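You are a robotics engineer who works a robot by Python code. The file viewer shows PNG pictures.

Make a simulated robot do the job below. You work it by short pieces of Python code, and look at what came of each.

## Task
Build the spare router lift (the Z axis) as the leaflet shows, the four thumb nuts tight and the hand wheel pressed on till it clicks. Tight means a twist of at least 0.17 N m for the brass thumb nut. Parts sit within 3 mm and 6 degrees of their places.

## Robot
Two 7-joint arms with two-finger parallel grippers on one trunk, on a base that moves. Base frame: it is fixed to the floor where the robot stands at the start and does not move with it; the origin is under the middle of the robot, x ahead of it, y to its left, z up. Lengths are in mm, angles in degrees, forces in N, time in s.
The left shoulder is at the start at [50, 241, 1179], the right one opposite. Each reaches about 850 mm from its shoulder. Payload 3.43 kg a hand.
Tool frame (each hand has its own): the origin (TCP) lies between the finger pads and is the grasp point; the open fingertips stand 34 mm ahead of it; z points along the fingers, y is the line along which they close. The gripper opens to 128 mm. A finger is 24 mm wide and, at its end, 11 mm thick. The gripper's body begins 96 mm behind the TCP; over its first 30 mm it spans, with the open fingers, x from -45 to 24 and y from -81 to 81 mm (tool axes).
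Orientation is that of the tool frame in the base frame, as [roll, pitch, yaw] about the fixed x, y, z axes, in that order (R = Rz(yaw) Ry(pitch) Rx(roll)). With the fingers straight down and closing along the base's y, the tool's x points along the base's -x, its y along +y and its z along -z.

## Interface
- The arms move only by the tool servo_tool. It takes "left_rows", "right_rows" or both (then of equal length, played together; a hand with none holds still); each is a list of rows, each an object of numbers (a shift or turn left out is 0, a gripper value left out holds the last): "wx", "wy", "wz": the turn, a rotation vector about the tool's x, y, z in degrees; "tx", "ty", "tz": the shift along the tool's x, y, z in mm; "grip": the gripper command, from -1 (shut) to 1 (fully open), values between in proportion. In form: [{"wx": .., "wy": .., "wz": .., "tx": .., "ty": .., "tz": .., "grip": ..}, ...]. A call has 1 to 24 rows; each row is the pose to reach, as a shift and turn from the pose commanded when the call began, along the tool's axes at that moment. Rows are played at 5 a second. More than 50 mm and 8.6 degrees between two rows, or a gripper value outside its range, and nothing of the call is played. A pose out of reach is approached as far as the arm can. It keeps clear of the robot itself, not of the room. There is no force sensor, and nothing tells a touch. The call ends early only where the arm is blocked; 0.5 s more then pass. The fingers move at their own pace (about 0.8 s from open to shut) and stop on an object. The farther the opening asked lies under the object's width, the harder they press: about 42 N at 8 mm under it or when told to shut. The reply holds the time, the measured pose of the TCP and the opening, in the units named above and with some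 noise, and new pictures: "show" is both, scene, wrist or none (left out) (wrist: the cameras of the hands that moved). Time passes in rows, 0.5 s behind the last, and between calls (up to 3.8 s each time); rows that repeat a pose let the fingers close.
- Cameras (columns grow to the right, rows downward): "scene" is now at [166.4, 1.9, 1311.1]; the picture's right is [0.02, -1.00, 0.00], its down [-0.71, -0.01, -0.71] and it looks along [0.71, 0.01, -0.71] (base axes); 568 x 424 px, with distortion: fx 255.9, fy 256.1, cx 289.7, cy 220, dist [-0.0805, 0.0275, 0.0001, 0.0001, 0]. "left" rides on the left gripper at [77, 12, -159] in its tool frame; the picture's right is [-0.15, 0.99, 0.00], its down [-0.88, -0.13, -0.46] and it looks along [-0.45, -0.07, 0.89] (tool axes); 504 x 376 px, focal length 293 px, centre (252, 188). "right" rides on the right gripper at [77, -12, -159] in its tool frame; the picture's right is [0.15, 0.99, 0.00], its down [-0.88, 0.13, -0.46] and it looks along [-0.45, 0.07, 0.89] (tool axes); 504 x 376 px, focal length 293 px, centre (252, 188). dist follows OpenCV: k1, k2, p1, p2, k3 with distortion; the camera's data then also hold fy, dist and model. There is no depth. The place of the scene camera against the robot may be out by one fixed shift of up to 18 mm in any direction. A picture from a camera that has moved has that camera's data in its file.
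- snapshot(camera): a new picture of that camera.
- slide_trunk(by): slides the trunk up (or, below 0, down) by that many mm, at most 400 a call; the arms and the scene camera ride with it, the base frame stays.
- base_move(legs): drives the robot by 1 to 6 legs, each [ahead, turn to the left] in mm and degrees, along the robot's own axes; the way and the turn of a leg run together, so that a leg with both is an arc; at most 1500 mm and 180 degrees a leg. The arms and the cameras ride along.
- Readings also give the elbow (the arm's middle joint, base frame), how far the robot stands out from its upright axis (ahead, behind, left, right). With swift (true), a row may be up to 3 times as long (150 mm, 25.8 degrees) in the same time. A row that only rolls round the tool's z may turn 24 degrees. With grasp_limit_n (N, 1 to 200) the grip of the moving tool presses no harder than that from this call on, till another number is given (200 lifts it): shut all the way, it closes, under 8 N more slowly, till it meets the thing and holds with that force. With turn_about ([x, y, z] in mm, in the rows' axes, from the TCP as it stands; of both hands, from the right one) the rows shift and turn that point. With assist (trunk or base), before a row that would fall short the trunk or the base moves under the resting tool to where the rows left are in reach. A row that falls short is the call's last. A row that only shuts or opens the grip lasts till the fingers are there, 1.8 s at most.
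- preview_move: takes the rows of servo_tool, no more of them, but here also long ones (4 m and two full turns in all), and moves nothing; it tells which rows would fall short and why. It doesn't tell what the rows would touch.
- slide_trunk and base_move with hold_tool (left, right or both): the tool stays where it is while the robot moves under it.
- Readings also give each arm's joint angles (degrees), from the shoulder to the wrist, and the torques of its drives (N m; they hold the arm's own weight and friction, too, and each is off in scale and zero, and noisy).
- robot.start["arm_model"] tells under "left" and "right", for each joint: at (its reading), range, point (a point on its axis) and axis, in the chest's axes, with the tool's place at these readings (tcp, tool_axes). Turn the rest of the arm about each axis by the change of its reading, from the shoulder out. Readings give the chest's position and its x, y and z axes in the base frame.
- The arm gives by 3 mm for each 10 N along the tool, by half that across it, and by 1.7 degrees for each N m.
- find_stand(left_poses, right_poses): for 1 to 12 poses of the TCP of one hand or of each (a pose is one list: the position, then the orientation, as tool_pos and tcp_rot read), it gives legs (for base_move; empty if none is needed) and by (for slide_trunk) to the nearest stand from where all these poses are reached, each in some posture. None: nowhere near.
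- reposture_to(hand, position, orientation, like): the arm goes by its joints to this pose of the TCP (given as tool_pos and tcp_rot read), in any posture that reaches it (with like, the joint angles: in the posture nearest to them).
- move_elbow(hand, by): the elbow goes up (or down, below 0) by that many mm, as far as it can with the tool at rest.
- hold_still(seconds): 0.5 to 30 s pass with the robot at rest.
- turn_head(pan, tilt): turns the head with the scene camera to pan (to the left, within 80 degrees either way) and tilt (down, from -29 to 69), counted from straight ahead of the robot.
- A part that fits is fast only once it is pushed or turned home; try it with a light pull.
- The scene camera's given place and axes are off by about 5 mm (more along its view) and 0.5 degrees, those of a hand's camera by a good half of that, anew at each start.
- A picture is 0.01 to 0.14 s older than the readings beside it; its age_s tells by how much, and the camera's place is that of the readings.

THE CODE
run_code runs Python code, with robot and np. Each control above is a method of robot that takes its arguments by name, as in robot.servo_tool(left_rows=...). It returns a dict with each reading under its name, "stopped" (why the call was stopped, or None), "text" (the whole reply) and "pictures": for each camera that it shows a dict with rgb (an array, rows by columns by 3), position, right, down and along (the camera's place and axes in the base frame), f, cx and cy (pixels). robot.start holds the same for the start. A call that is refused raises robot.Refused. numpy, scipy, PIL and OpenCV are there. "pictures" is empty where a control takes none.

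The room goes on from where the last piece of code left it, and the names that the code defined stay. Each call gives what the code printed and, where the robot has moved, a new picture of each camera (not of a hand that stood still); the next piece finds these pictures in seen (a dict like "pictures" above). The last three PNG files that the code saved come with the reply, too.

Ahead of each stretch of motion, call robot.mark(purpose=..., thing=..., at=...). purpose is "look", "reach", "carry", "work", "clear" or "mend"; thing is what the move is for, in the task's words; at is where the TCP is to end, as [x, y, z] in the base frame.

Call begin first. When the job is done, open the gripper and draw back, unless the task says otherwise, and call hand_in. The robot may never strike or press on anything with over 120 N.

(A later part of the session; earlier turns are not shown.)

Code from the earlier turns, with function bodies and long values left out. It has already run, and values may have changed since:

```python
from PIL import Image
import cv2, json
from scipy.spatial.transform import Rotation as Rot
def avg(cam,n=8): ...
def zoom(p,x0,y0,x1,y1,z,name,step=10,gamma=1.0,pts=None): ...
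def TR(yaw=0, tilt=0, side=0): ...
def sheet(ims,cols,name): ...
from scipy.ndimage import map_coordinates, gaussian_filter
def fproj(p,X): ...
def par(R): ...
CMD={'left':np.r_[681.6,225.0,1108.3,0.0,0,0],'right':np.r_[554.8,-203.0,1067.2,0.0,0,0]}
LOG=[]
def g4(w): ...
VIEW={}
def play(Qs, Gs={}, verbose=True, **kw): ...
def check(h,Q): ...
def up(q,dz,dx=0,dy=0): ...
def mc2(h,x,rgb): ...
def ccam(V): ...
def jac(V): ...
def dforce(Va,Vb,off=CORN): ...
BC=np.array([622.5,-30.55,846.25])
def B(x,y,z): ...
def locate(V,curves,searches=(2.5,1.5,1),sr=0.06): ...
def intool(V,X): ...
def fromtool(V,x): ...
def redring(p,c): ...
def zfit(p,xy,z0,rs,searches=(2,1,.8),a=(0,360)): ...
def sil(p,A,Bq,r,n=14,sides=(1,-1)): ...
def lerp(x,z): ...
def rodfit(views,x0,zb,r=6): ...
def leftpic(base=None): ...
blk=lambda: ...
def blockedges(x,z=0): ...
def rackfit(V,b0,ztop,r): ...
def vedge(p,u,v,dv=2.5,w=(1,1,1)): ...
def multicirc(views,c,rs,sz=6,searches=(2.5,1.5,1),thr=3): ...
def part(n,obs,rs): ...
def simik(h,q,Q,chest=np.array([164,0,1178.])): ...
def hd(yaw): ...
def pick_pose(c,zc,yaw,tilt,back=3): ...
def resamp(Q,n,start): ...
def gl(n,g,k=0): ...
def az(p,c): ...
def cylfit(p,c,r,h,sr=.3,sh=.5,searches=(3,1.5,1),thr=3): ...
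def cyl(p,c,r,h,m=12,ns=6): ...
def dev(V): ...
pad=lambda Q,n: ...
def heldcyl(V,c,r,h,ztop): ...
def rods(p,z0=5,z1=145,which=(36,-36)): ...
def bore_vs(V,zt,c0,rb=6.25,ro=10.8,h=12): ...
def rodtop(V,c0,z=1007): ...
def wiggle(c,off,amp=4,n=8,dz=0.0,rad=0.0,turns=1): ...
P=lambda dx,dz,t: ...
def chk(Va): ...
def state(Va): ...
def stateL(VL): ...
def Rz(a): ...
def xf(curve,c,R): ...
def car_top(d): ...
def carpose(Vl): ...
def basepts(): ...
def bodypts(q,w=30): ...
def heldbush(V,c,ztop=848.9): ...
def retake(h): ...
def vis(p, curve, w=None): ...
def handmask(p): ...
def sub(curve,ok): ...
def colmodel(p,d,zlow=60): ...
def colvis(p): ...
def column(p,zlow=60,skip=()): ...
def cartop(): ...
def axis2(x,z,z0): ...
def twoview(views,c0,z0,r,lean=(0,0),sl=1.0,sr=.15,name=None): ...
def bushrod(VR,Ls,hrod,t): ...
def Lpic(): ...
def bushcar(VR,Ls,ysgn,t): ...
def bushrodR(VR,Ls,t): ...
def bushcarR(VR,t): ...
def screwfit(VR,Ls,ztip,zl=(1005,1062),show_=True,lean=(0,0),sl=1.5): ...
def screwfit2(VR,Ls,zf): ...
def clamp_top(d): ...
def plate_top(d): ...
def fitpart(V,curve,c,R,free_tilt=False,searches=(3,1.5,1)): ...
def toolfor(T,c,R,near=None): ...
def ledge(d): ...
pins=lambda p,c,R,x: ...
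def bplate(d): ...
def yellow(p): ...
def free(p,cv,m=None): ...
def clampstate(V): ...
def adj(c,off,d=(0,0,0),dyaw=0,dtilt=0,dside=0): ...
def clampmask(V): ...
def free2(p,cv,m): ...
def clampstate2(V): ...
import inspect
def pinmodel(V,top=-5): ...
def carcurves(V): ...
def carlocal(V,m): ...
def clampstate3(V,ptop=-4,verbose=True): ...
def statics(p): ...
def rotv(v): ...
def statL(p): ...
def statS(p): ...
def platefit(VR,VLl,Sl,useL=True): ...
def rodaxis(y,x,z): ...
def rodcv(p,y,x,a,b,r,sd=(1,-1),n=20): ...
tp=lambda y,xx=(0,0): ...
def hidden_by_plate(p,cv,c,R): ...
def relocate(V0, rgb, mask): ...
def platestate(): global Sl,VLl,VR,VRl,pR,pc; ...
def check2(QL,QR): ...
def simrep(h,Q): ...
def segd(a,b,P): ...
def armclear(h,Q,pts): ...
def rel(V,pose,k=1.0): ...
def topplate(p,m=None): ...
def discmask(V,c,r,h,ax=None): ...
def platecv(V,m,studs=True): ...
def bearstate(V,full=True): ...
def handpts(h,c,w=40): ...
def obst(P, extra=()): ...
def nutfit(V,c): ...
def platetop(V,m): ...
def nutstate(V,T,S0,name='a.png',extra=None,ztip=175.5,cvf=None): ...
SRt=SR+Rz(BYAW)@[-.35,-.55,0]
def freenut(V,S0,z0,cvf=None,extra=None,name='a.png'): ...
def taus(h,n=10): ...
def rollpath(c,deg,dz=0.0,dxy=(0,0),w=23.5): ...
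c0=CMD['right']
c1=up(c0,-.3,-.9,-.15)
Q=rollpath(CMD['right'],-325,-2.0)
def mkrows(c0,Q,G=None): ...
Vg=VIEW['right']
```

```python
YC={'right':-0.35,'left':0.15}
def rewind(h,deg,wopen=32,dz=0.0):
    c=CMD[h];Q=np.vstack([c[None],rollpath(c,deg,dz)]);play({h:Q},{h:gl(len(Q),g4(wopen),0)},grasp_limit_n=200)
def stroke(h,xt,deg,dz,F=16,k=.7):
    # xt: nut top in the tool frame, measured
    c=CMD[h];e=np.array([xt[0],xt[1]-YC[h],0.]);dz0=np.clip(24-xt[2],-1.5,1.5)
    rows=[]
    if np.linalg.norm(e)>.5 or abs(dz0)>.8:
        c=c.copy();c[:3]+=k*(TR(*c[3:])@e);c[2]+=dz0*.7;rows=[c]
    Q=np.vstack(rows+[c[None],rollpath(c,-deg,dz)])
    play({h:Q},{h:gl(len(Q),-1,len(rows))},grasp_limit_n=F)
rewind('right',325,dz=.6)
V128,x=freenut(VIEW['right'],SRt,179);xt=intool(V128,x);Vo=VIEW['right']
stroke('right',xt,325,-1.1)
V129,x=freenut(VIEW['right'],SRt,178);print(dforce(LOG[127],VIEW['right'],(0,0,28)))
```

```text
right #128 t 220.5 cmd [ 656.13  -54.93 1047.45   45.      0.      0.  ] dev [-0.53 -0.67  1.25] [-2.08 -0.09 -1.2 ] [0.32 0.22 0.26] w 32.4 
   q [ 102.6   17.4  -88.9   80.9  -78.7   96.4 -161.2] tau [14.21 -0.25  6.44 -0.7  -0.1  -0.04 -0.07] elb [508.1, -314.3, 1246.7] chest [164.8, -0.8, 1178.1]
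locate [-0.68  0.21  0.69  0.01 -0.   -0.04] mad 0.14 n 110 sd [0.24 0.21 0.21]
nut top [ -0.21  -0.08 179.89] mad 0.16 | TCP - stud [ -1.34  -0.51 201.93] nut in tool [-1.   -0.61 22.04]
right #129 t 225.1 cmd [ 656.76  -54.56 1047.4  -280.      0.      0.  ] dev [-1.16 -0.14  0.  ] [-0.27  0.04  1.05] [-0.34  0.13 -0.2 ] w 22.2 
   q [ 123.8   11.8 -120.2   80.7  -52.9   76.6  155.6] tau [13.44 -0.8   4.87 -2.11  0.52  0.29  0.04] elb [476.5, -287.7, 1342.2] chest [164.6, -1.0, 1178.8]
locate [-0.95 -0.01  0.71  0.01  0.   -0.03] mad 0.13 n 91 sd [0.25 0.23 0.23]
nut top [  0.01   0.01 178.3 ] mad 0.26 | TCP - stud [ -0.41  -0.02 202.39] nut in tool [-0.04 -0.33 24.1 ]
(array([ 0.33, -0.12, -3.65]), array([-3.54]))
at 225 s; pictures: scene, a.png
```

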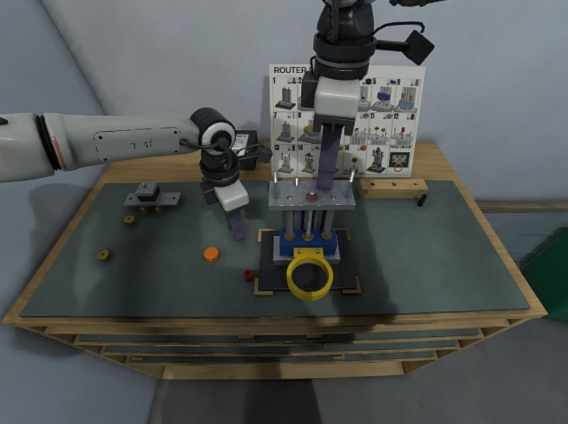

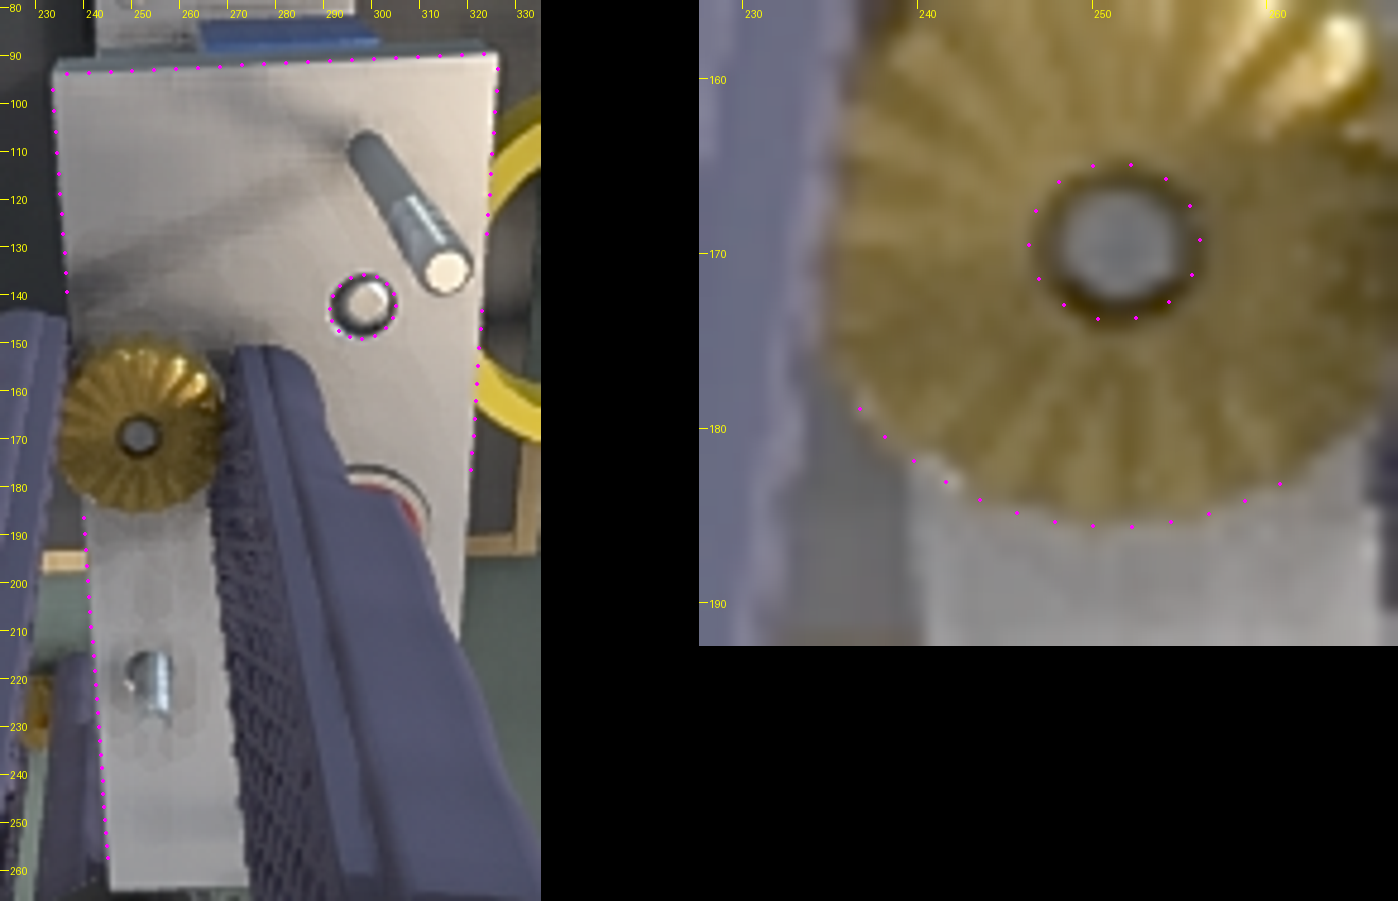

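```python
def cycle(h,S0,z0,deg=325,dz=-.9,F=16,cvf=None,extra=None):
    rewind(h,deg,dz=0)
    Vl,x=freenut(VIEW[h],S0,z0,cvf,extra);xt=intool(Vl,x)
    xt[2]=max(min(xt[2],24.7),23.3) if 21.5<xt[2]<25.5 else xt[2]
    stroke(h,xt,deg,dz,F)
    Vl,x=freenut(VIEW[h],S0,z0-.9,cvf,extra);return Vl,x
Vl,x=cycle('right',SRt,178.8)
if abs(VIEW['right']['tau'][6])<.15: Vl,x=cycle('right',SRt,177.9)
```

```text
right #130 t 229.2 cmd [ 656.76  -54.56 1047.4    45.      0.      0.  ] dev [-1.06  0.16  1.9 ] [-0.78  0.68  1.67] [0.17 0.04 0.11] w 32.2 
   q [ 102.5   17.   -88.7   80.4  -78.8   96.8 -161.1] tau [13.58 -0.95  5.99 -0.95 -0.12  0.01  0.03] elb [507.3, -313.0, 1244.5] chest [164.2, -0.0, 1180.2]
locate [-1.43  0.15  0.2   0.01  0.01 -0.03] mad 0.12 n 116 sd [0.24 0.21 0.2 ]
nut top [ -0.28   0.13 178.67] mad 0.2 | TCP - stud [ -1.11   0.59 203.14] nut in tool [-0.24 -0.98 24.47]
right #131 t 233.7 cmd [ 657.18  -54.76 1046.17 -280.      0.      0.  ] dev [-1.08  0.36  0.43] [-1.5  -0.66 -0.28] [-0.02  0.3  -0.15] w 22.0 
   q [ 122.9   12.4 -119.1   80.8  -54.    77.1  155.8] tau [13.38 -0.03  4.58 -3.27 -0.03 -0.11  0.  ] elb [476.9, -289.2, 1338.4] chest [163.7, 0.9, 1178.6]
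locate [-0.76 -0.09  1.39  0.01  0.   -0.01] mad 0.15 n 89 sd [0.25 0.23 0.23]
nut top [ -0.     0.03 177.08] mad 0.24 | TCP - stud [ -0.4  -0.4 201.4] nut in tool [-0.36 -0.25 24.32]
right #132 t 237.6 cmd [ 657.18  -54.76 1046.17   45.      0.      0.  ] dev [-0.68  0.76  0.13] [-0.59  1.8  -0.31] [0.53 0.12 0.12] w 32.2 
   q [ 101.4   17.   -87.6   80.4  -80.    97.4 -161.4] tau [13.89 -0.66  6.09 -0.83  0.04  0.08 -0.05] elb [508.8, -315.6, 1239.0] chest [164.3, 1.2, 1179.4]
locate [-1.13 -0.95  1.36 -0.02 -0.01 -0.13] mad 0.12 n 117 sd [0.24 0.21 0.2 ]
nut top [ -0.2    0.24 177.64] mad 0.22 | TCP - stud [  0.04   0.01 201.18] nut in tool [ 0.06  0.29 23.54]
right #133 t 242.1 cmd [ 656.84  -54.47 1045.59 -280.      0.      0.  ] dev [ 0.06  0.37 -0.89] [-2.36  0.71 -0.02] [-0.14  0.   -0.18] w 22.6 
   q [ 122.6   12.1 -119.    80.8  -54.4   77.2  156.3] tau [13.31 -0.72  5.26 -2.27  0.75  0.07  0.08] elb [476.0, -291.4, 1337.8] chest [164.6, 1.3, 1178.9]
locate [-0.4  -0.04  1.14  0.01  0.    0.  ] mad 0.11 n 89 sd [0.24 0.23 0.22]
nut top [  0.01  -0.02 176.29] mad 0.28 | TCP - stud [ -0.26   0.63 200.03] nut in tool [ 0.59 -0.31 23.75]
at 242 s; pictures: scene, a.png
```

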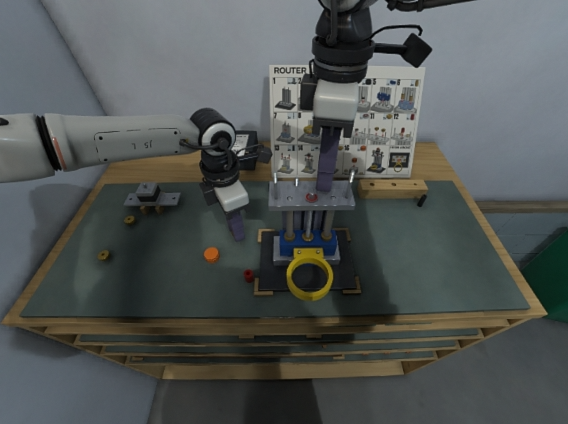

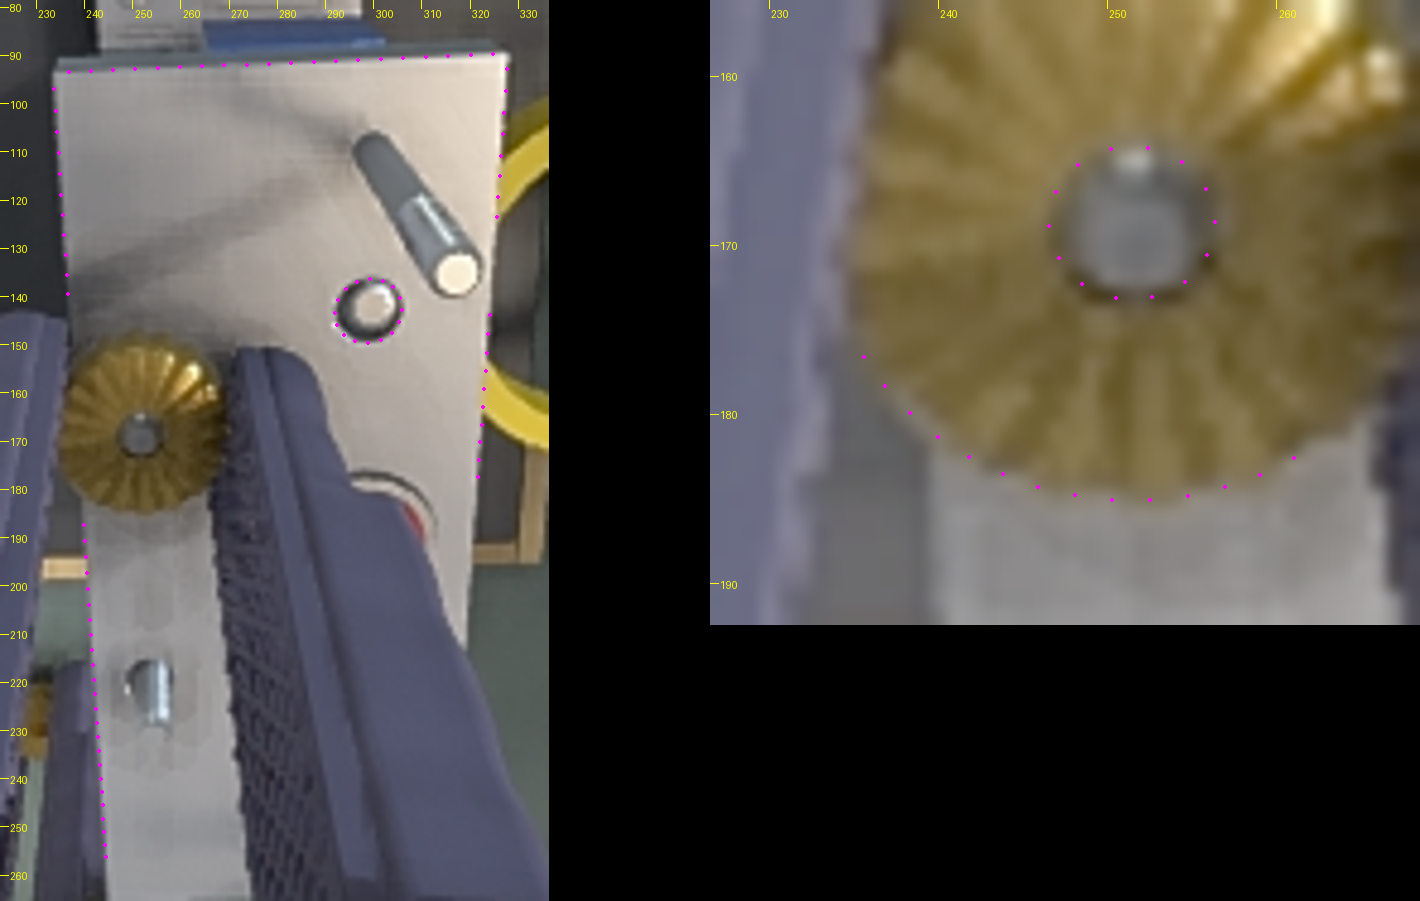

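```python
rewind('right',325)
Vl,x=freenut(VIEW['right'],SRt,176.8);xt=intool(Vl,x);xt[2]=24
def finish(h,xt,steps,F=16,thr=.2):
    for k,dg in enumerate(steps):
        if k==0: stroke(h,xt,dg,-dg/360,F)
        else: play({h:rollpath(CMD[h],-dg,-dg/360)},grasp_limit_n=F)
        t=VIEW[h]['tau'][6];print('   tau7',t,'lag',(par(VIEW[h]['R'])[0]-CMD[h][3]+180)%360-180)
        if abs(t)>thr: return True
    return False
finish('right',xt,[110,110,105])
```

```text
right #134 t 246.2 cmd [ 656.84  -54.47 1045.59   45.      0.      0.  ] dev [-1.34  0.87  0.81] [-1.18  0.74  1.51] [ 0.36 -0.09  0.12] w 32.2 
   q [ 101.7   16.9  -87.7   80.3  -79.6   97.5 -161.2] tau [14.43  0.08  5.9  -0.59  0.03 -0.02  0.04] elb [508.9, -312.7, 1241.0] chest [164.8, 0.3, 1176.5]
locate [-0.96 -0.5   0.43 -0.02 -0.01 -0.15] mad 0.14 n 114 sd [0.24 0.21 0.2 ]
nut top [ -0.41  -0.06 177.44] mad 0.26 | TCP - stud [ -0.72   0.26 200.92] nut in tool [-0.03 -0.48 23.48]
right #135 t 248.8 cmd [ 656.84  -54.47 1045.29  -65.      0.      0.  ] dev [-1.04  0.67  0.71] [-1.4   0.35  0.83] [ 0.14 -0.22  0.23] w 23.0 
   q [106.6  17.2 -95.1  80.9 -74.2  92.  -52.1] tau [13.05  0.92  4.71 -0.85 -0.25  0.37  0.07] elb [503.8, -316.1, 1262.2] chest [164.9, 0.0, 1178.9]
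   tau7 0.07 lag 0.13562139368724502
right #136 t 250.8 cmd [ 656.84  -54.47 1044.98 -175.      0.      0.  ] dev [-0.44 -0.13  2.12] [-0.51 -0.71 -0.55] [ 0.28 -0.01 -0.21] w 23.1 
   q [ 113.1   16.  -104.7   80.8  -66.7   86.    55.7] tau [13.6  -0.41  5.38 -2.11  0.04  0.1   0.19] elb [494.3, -309.6, 1292.1] chest [165.1, -0.2, 1178.9]
   tau7 0.19 lag 0.27943482789743257
right #137 t 252.6 cmd [ 656.84  -54.47 1044.69 -280.      0.      0.  ] dev [ 0.06  0.07 -0.09] [-1.01 -0.05  0.39] [-0.06  0.07  0.16] w 23.8 
   q [ 121.9   12.5 -118.    80.4  -55.    78.1  156.2] tau [13.09  0.89  5.3  -3.   -0.05  0.11 -0.05] elb [478.7, -290.3, 1332.2] chest [164.9, -0.2, 1177.5]
   tau7 -0.05 lag -0.05657200875066337
at 253 s; pictures: scene, a.png
```

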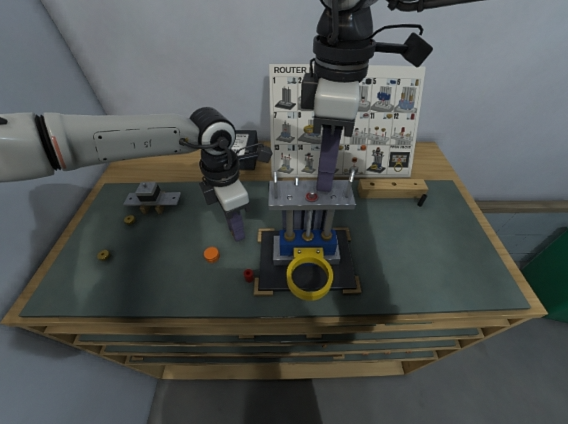

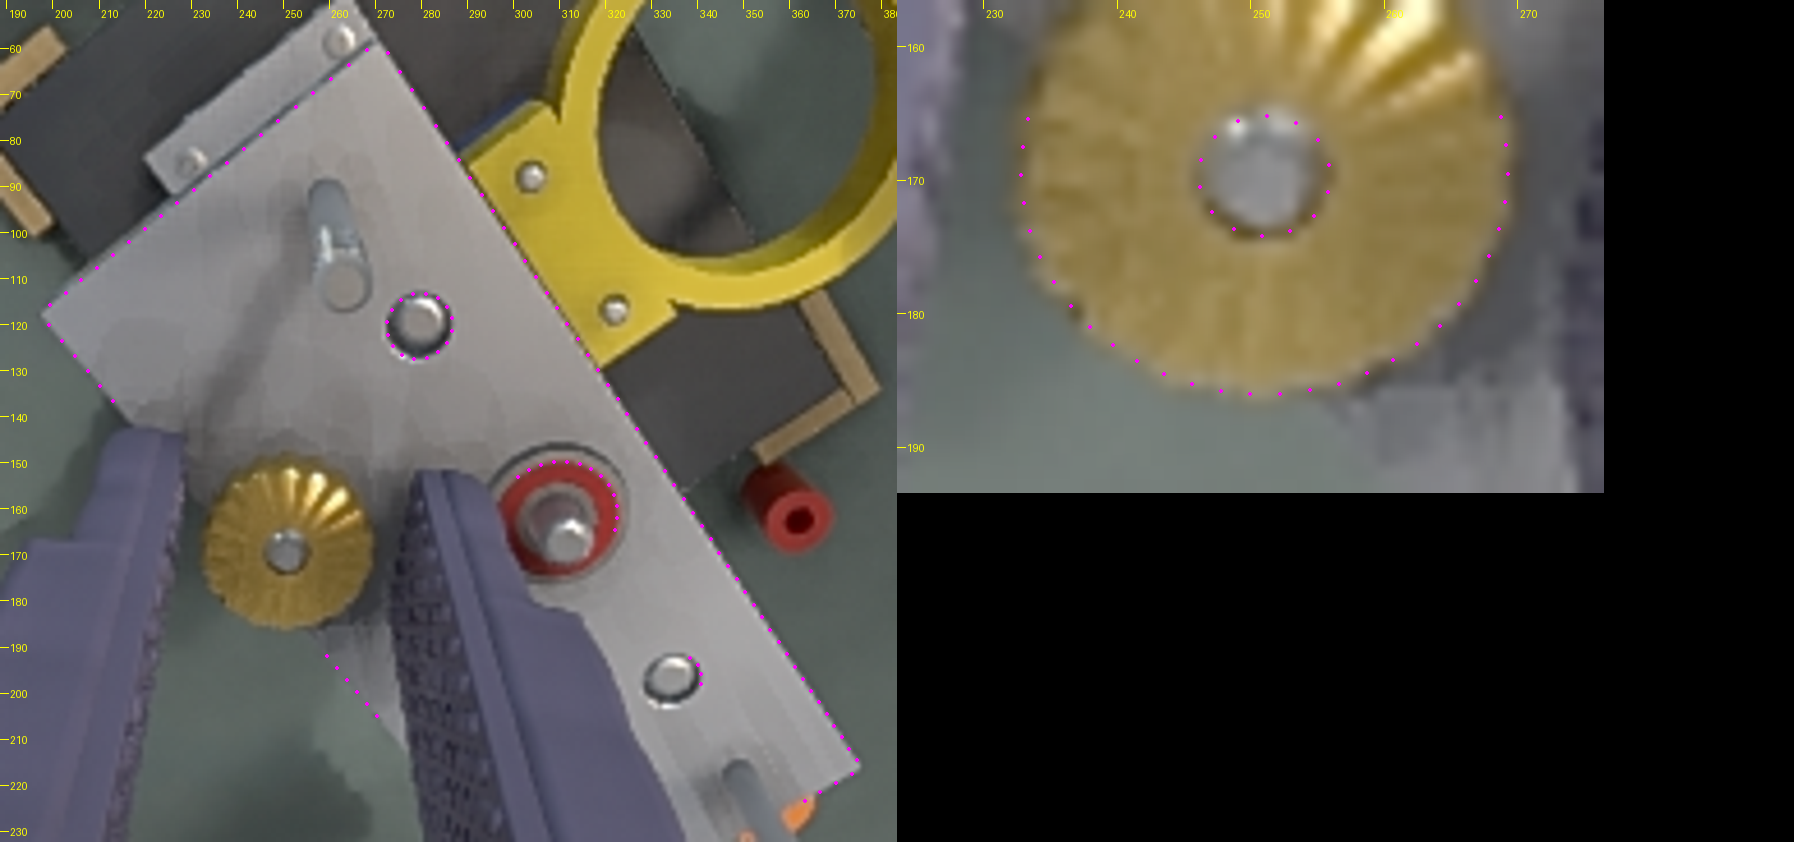

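```python
def unwrap(V,x,r0=5,r1=14,na=720):
    a=np.radians(np.arange(na)*360/na);rr=np.arange(r0,r1,.1)
    X=np.stack([x[0]+rr[:,None]*np.cos(a),x[1]+rr[:,None]*np.sin(a),np.full((len(rr),na),x[2])],-1)
    uv=fproj(V,X.reshape(-1,3));im=np.stack([map_coordinates(V['rgb'][...,c].astype(float),[uv[:,1],uv[:,0]],order=3,mode='nearest') for c in range(3)],-1).reshape(len(rr),na,3)
    return np.clip(im,0,255),rr
def knurl(V,x,Ns=range(16,30)):
    im,rr=unwrap(V,x);g=np.log(im[(rr>7)&(rr<10.5)].mean((0,2))+5);g=g-gaussian_filter(g,30,mode='wrap')
    a=np.radians(np.arange(720)/2);return {N:(g*np.exp(-1j*N*a)).mean() for N in Ns},im
import io,contextlib
KN={};rows=[]
for k in range(125,138):
    with contextlib.redirect_stdout(io.StringIO()): Vl,x=freenut(LOG[k],SRt,{125:180.5,126:180.5,127:179.2,128:179.6,129:178.3,130:178.6}.get(k,177),name='c.png')
    f,im=knurl(Vl,x);N=max(f,key=lambda n:abs(f[n]));KN[k]=(Vl,x,f)
    print(k,'yaw',LOG[k]['cmd'][3],'z',round(x[2]-BC[2],2),'TCPz',round(Vl['P'][2]-BC[2],2),'w',LOG[k]['w'],'N',N,round(abs(f[N]),3),'phase20',round(-np.degrees(np.angle(f[20]))/20%18,1),'phase24',round(-np.degrees(np.angle(f[24]))/24%15,1))
    rows.append(im)
Image.fromarray((255*(np.vstack(rows)/255)**.7).astype('uint8')).resize((1440,1170)).save('a.png')
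```

```text
125 yaw 45.0 z 180.66 TCPz 204.26 w 32.6 N 20 0.05 phase20 0.6 phase24 0.7
126 yaw 45.0 z 180.41 TCPz 204.05 w 22.5 N 19 0.05 phase20 0.7 phase24 3.1
127 yaw -280.0 z 178.99 TCPz 203.04 w 21.8 N 16 0.04 phase20 3.5 phase24 9.3
128 yaw 45.0 z 179.9 TCPz 201.93 w 32.4 N 20 0.048 phase20 17.9 phase24 1.5
129 yaw -280.0 z 178.31 TCPz 202.39 w 22.2 N 16 0.045 phase20 7.7 phase24 10.2
130 yaw 45.0 z 178.66 TCPz 203.14 w 32.2 N 20 0.051 phase20 5.3 phase24 6.5
131 yaw -280.0 z 177.04 TCPz 201.38 w 22.0 N 19 0.044 phase20 12.1 phase24 1.3
132 yaw 45.0 z 177.65 TCPz 201.22 w 32.2 N 20 0.052 phase20 9.9 phase24 10.1
133 yaw -280.0 z 176.29 TCPz 200.03 w 22.6 N 19 0.051 phase20 16.4 phase24 4.2
134 yaw 45.0 z 177.44 TCPz 200.92 w 32.2 N 20 0.052 phase20 13.9 phase24 14.0
135 yaw -65.0 z 176.14 TCPz 200.23 w 23.0 N 20 0.054 phase20 16.2 phase24 7.9
136 yaw -175.0 z 176.51 TCPz 199.93 w 23.1 N 18 0.141 phase20 16.8 phase24 14.7
137 yaw -280.0 z 175.73 TCPz 199.3 w 23.8 N 19 0.043 phase20 16.1 phase24 3.9
at 253 s; pictures: c.png, a.png
```

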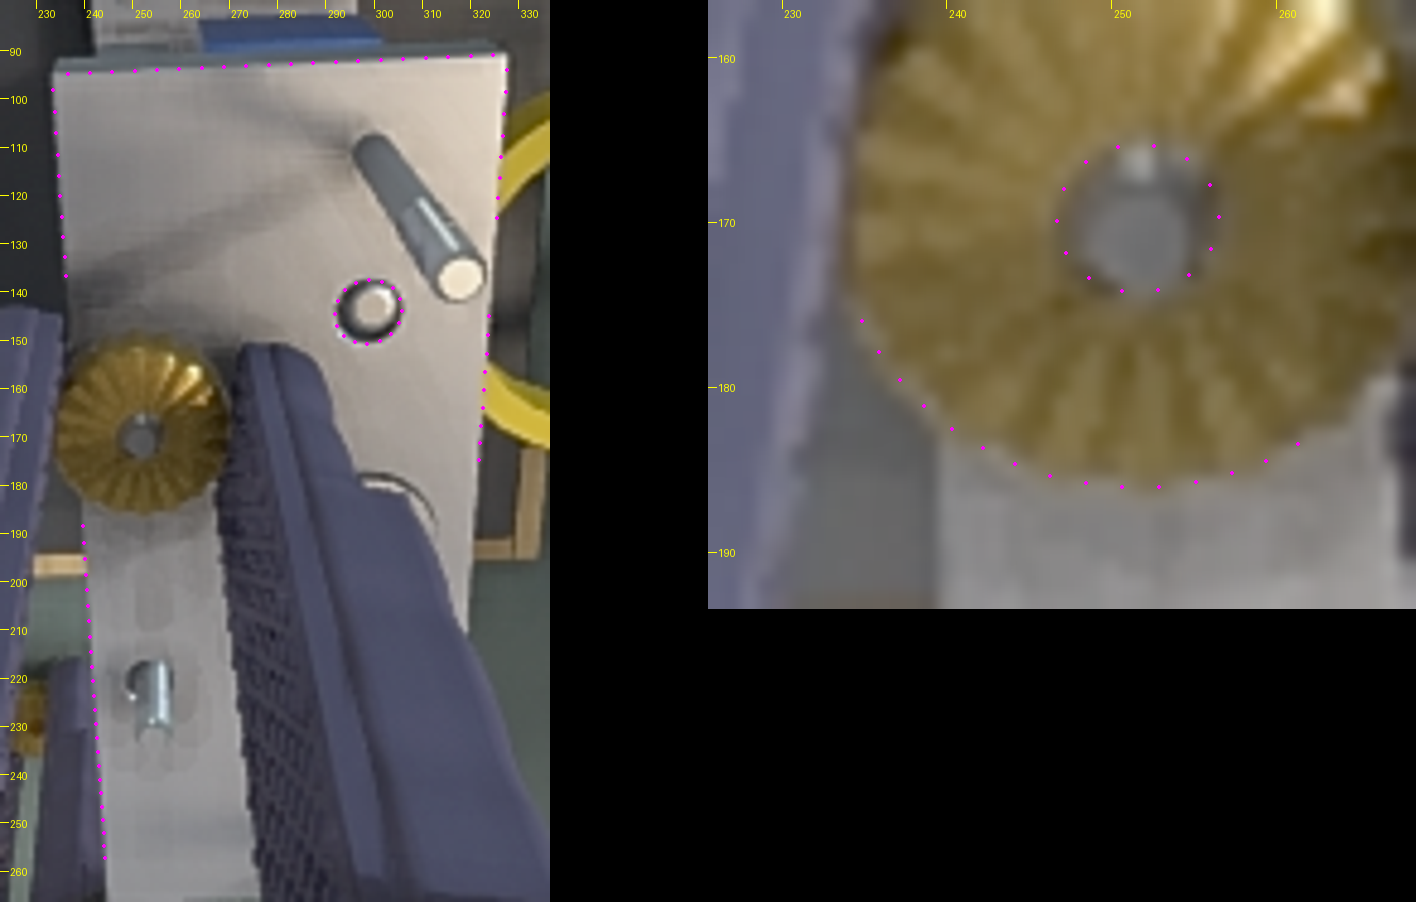

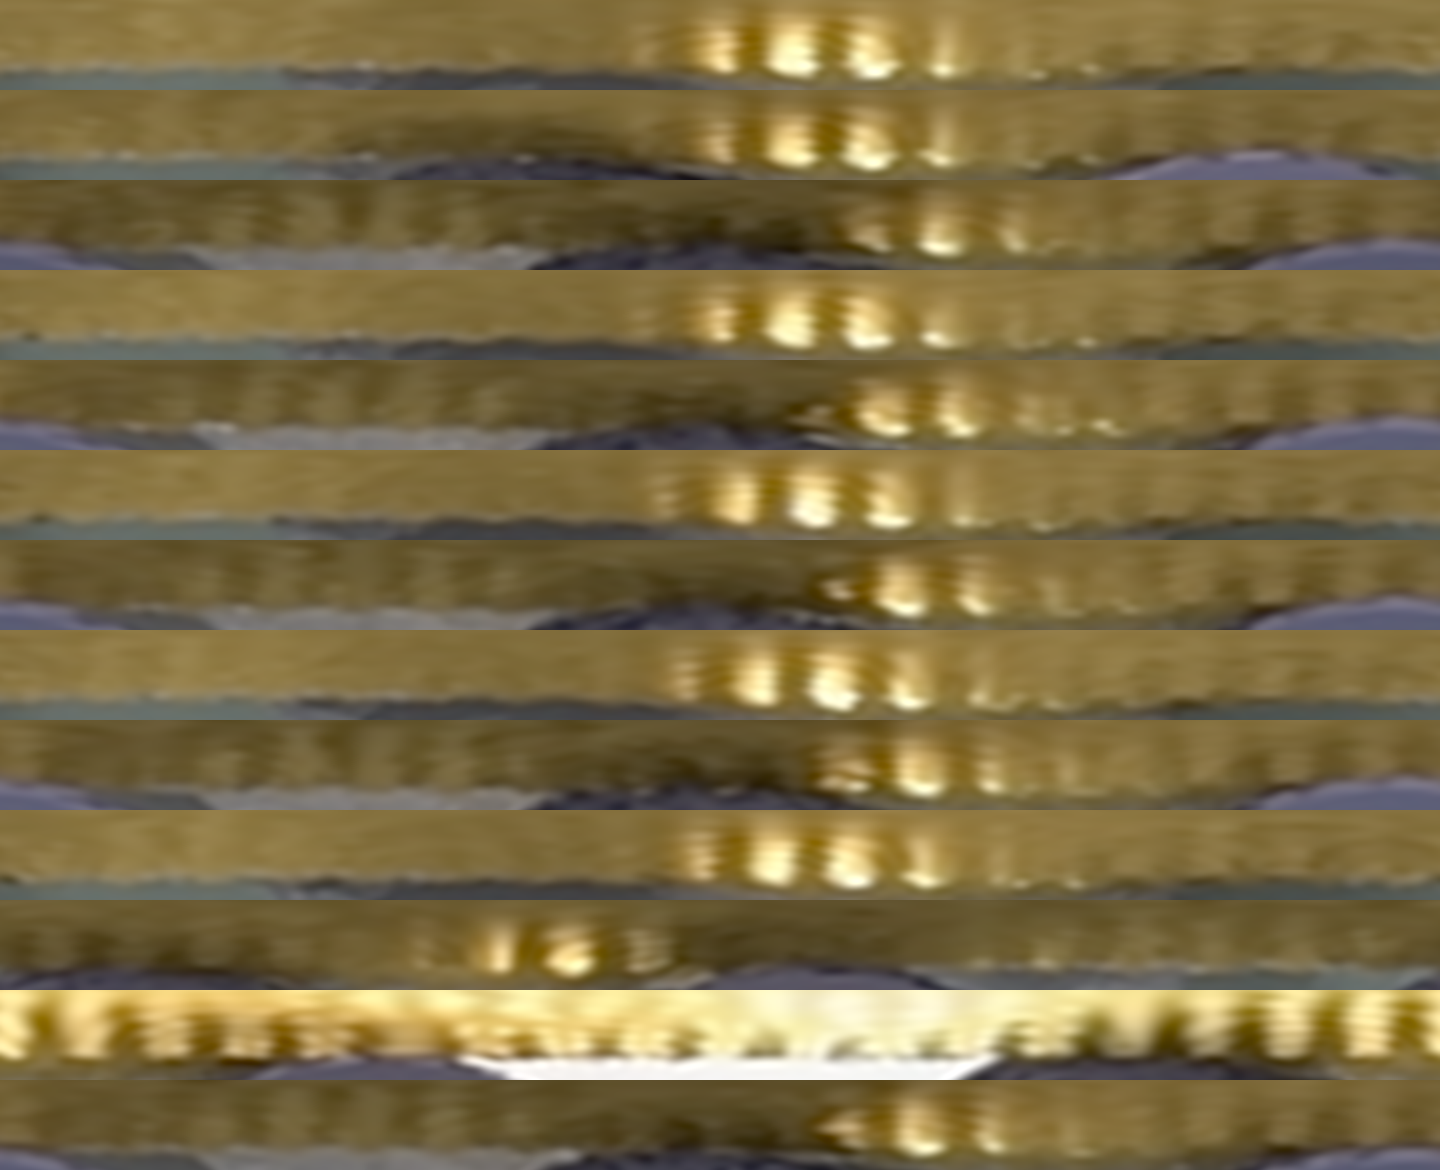

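```python
ims=[]
VIEW['right']['rgb']=avg('right',12)['rgb']
for k in (127,129,131,133,137):
    Vl,x,f=KN[k];V=dict(Vl);V['rgb']=LOG[k]['rgb'];u,v=fproj(Vl,(SRt+[0,0,176])[None])[0]
    M=np.array([[1/22,0,u-10],[0,1/22,v-10]]);ims.append(Image.fromarray((255*(cv2.warpAffine(V['rgb'],M,(440,620),flags=cv2.INTER_CUBIC|cv2.WARP_INVERSE_MAP)/255)**.6).astype('uint8')))
sheet(ims,5,'a.png')
S=avg('scene',10);zoom(S,290,165,360,215,16,'b.png',10,.7)
for k in range(125,138):print(k,LOG[k]['tau'][6],round((par(LOG[k]['R'])[0]-LOG[k]['cmd'][3]+180)%360-180,2),round(LOG[k]['q'][6],1),LOG[k]['w'])
```

```text
125 0.03 0.08 -161.2 32.6
126 -0.09 -0.01 -160.9 22.5
127 0.02 -0.3 155.7 21.8
128 -0.07 0.32 -161.2 32.4
129 0.04 -0.34 155.6 22.2
130 0.03 0.17 -161.1 32.2
131 0.0 -0.02 155.8 22.0
132 -0.05 0.53 -161.4 32.2
133 0.08 -0.14 156.3 22.6
134 0.04 0.36 -161.2 32.2
135 0.07 0.14 -52.1 23.0
136 0.19 0.28 55.7 23.1
137 -0.05 -0.06 156.2 23.8
at 253 s; pictures: b.png
```

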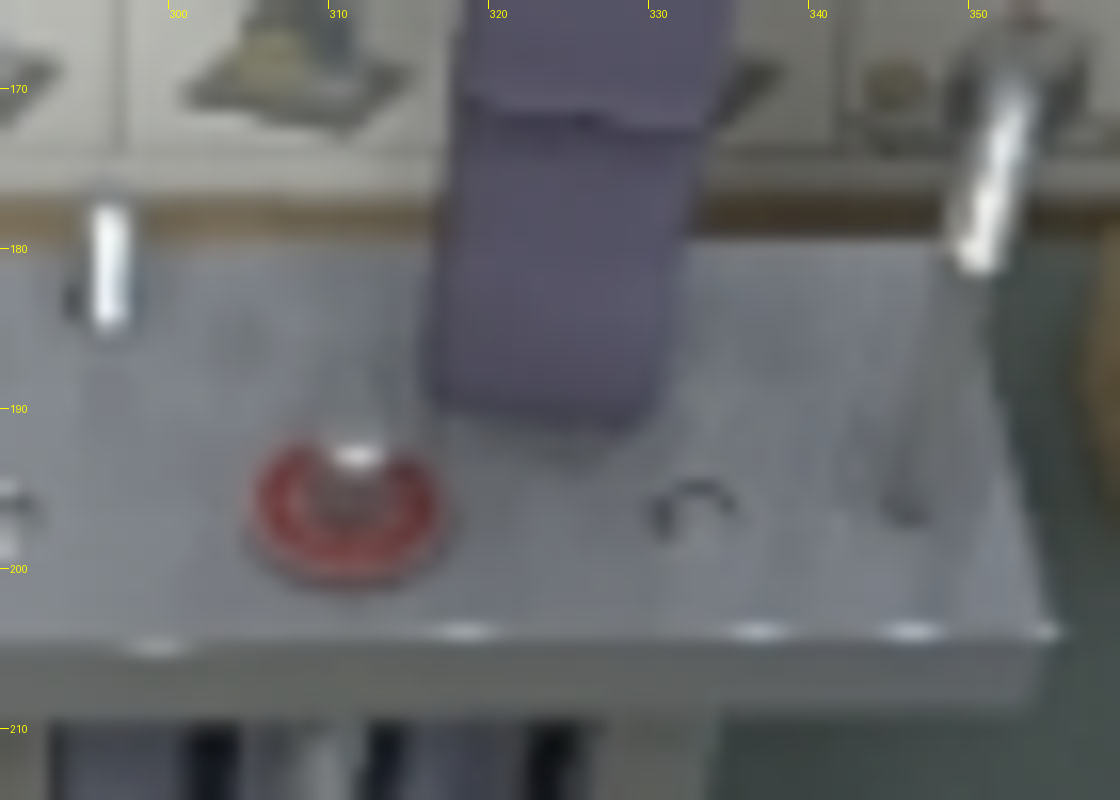

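```python
sheet(ims,3,'a.png')
```

```text
at 253 s; pictures: a.png
```

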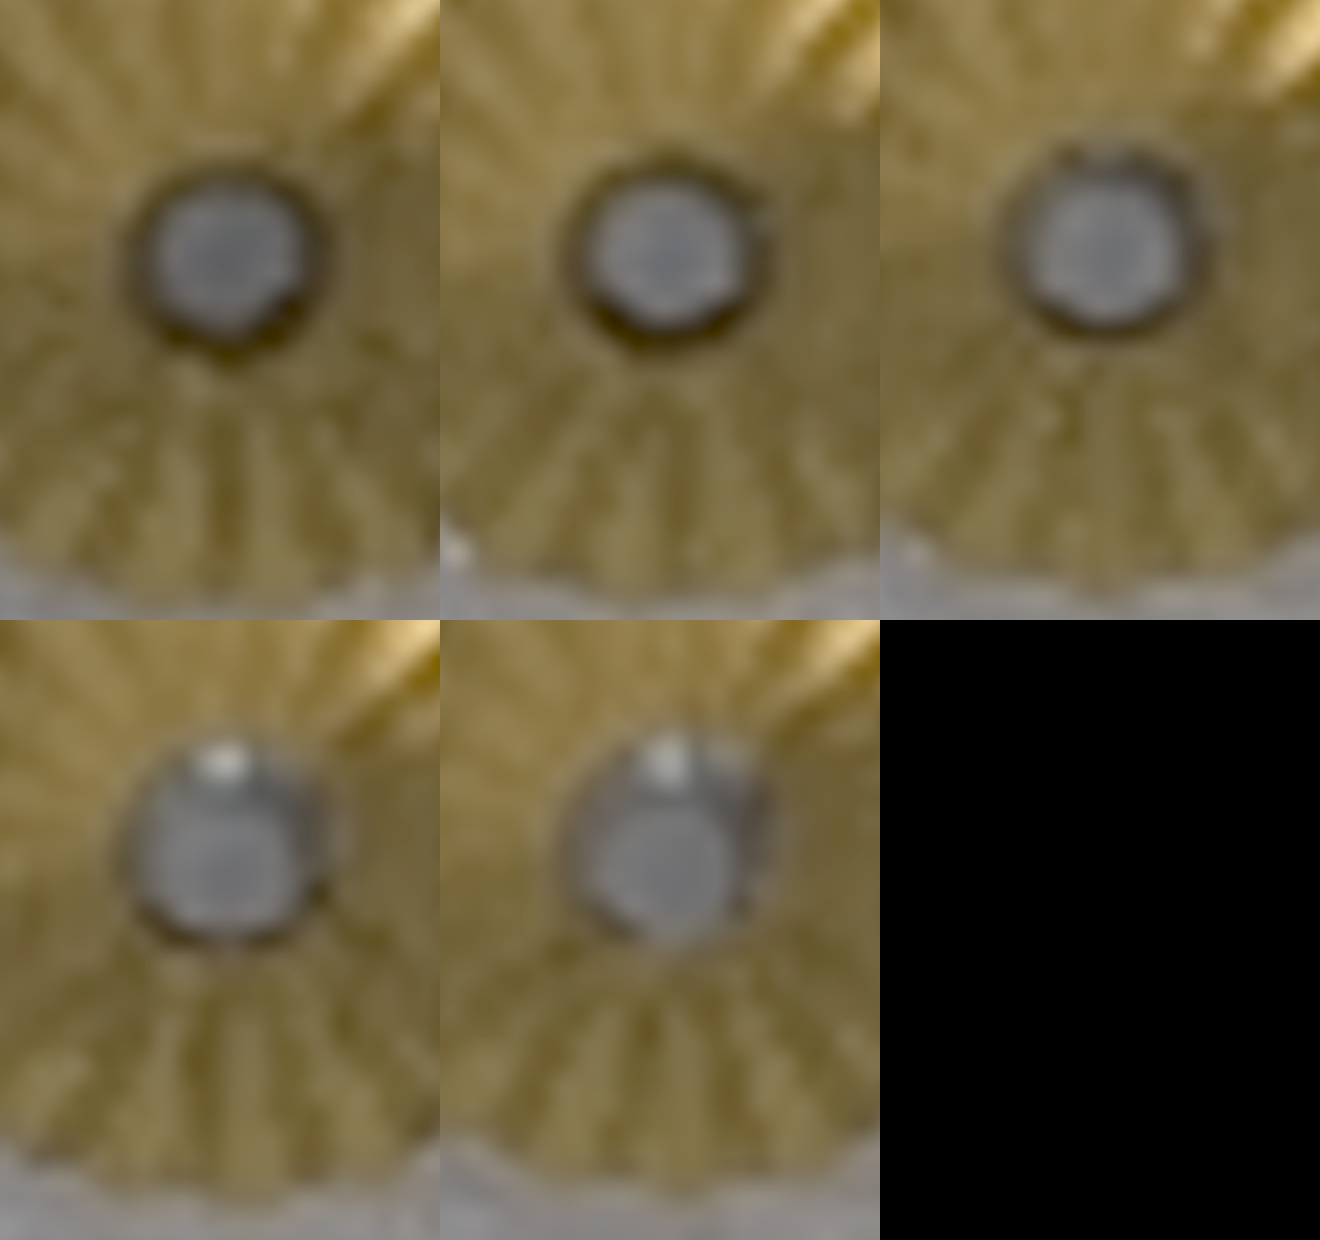

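```python
def knph(h,S0,z0,cvf=None,extra=None):
    with contextlib.redirect_stdout(io.StringIO()): Vl,x=freenut(VIEW[h],S0,z0,cvf,extra,name='c.png')
    f,im=knurl(Vl,x,(20,));ph=round(-np.degrees(np.angle(f[20]))/20%18,1)
    print('   z',round(x[2]-BC[2],2),'phase',ph,'tau7',VIEW[h]['tau'][6],'lag',round((par(VIEW[h]['R'])[0]-CMD[h][3]+180)%360-180,2),'w',VIEW[h]['w']);UW.append(im);return Vl,x,ph
UW=[]
def finish(h,S0,z0,xt,steps,F=22,thr=.2,cvf=None,extra=None):
    for k,dg in enumerate(steps):
        if k==0: stroke(h,xt,dg,-dg/400,F)
        else: play({h:rollpath(CMD[h],-dg,-dg/400)})
        knph(h,S0,z0,cvf,extra)
        if abs(VIEW[h]['tau'][6])>thr: return True
    return False
rewind('right',325)
Vl,x,ph=knph('right',SRt,176);xt=intool(Vl,x);xt[2]=24
print(finish('right',SRt,175.8,xt,[81,81]))
Image.fromarray((255*(np.vstack(UW)/255)**.7).astype('uint8')).resize((1440,180*len(UW))).save('a.png')
```

```text
right #138 t 256.9 cmd [ 656.84  -54.47 1044.69   45.      0.      0.  ] dev [ 0.36 -0.13  0.01] [-0.47  0.35  1.98] [ 0.27 -0.01  0.18] w 31.4 
   q [ 102.1   16.9  -88.5   80.2  -79.1   96.9 -161.3] tau [14.21 -0.11  6.42 -0.64 -0.2   0.03 -0.03] elb [511.1, -312.1, 1241.9] chest [164.9, -0.2, 1177.2]
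   z 176.44 phase 12.9 tau7 -0.03 lag 0.27 w 31.4
right #139 t 259.5 cmd [ 656.45  -54.74 1044.49  -36.      0.      0.  ] dev [-0.55  0.94  0.21] [-0.59  1.07  2.15] [0.33 0.02 0.12] w 22.4 
   q [104.9  17.2 -92.8  81.  -76.2  93.6 -80.6] tau [13.49  1.53  6.03 -2.16 -0.14  0.55  0.34] elb [505.5, -315.7, 1257.3] chest [164.3, -0.8, 1180.1]
   z 174.75 phase 7.6 tau7 0.34 lag 0.33 w 22.4
True
at 260 s; pictures: scene, right, c.png, a.png
```

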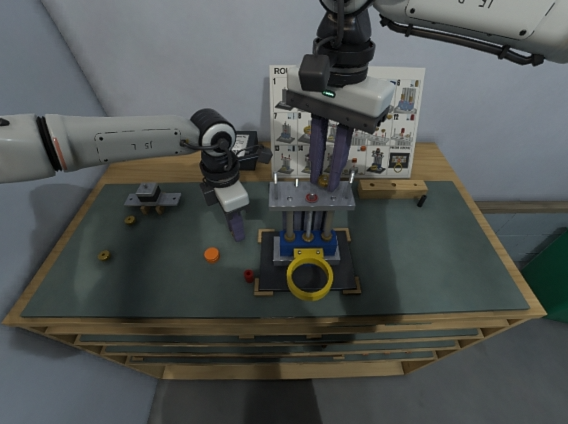

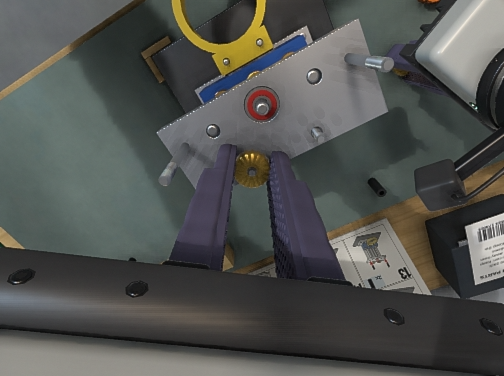

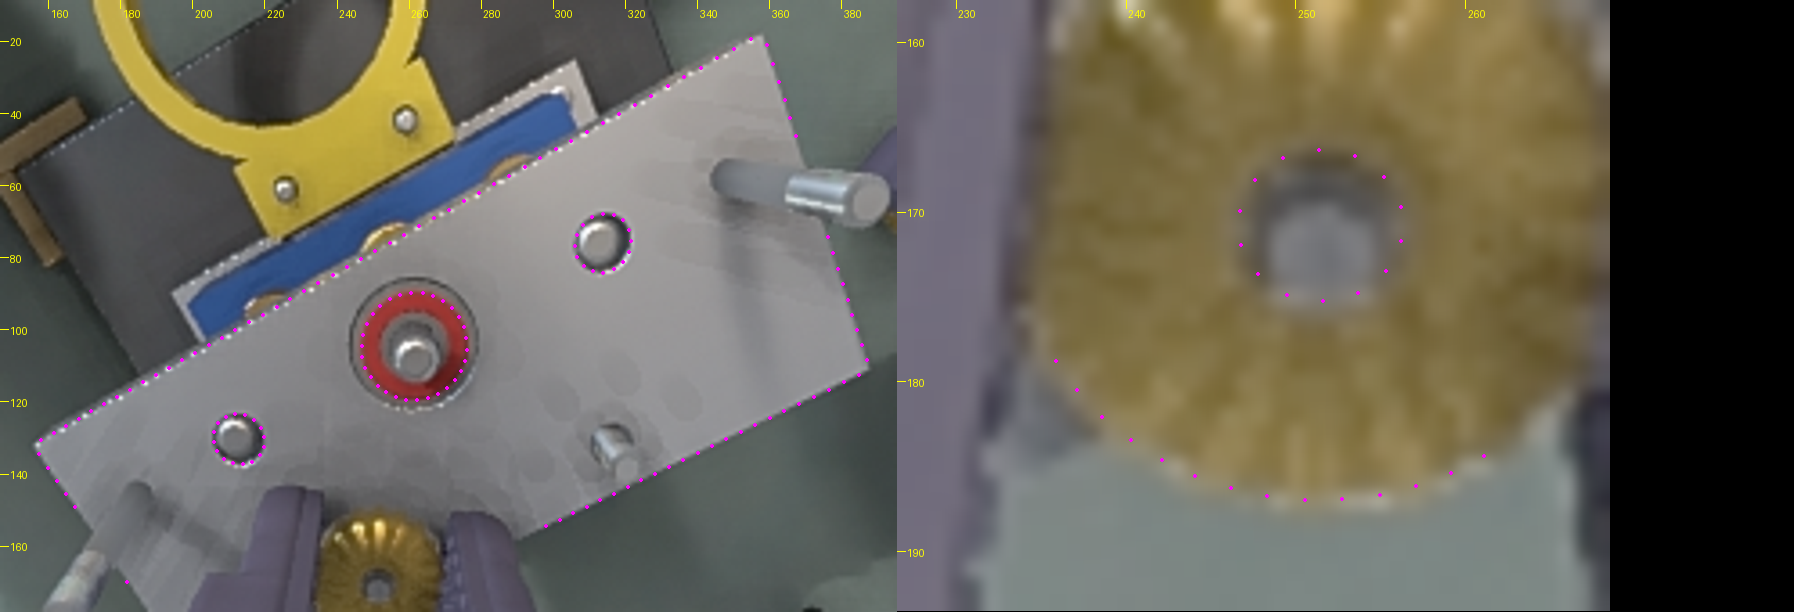

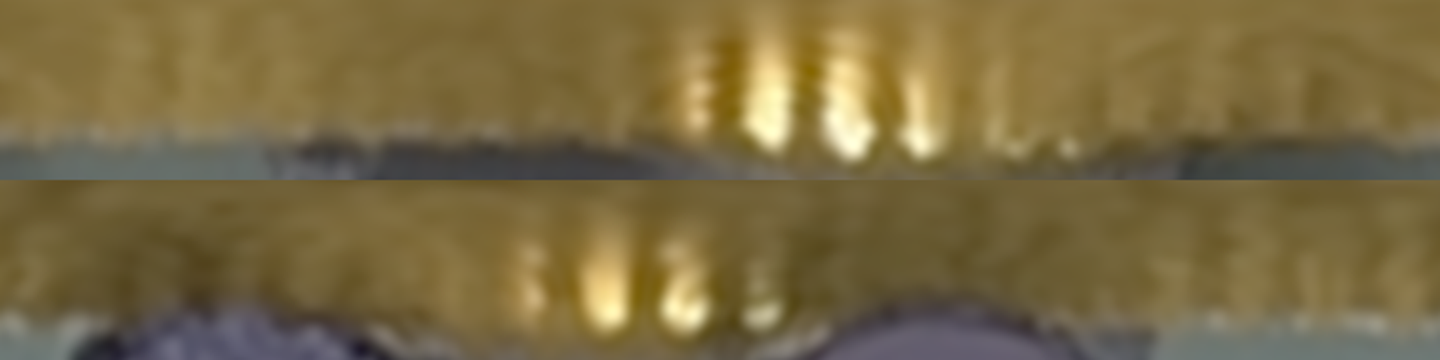

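```python
play({'right':rollpath(CMD['right'],-27,0,w=12)})
Vl,x,ph=knph('right',SRt,175.3)
r=robot.hold_still(seconds=.5);print(r['right_joint torques'])
```

```text
right #140 t 260.8 cmd [ 656.45  -54.74 1044.49  -63.      0.      0.  ] dev [ 0.15  1.04 -0.29] [-0.99  0.56  0.91] [-0.2  -0.29 -0.07] w 23.4 
   q [105.7  17.1 -94.1  80.6 -75.   92.8 -53.6] tau [13.97 -0.44  5.64 -1.18  0.09  0.03  0.03] elb [504.7, -316.3, 1261.4] chest [164.3, -1.1, 1180.1]
   z 176.04 phase 4.6 tau7 0.03 lag -0.2 w 23.4
[13.95, -0.73, 6.34, -1.93, 0.14, 0.05, -0.04]
at 261 s; pictures: scene, right, c.png
```

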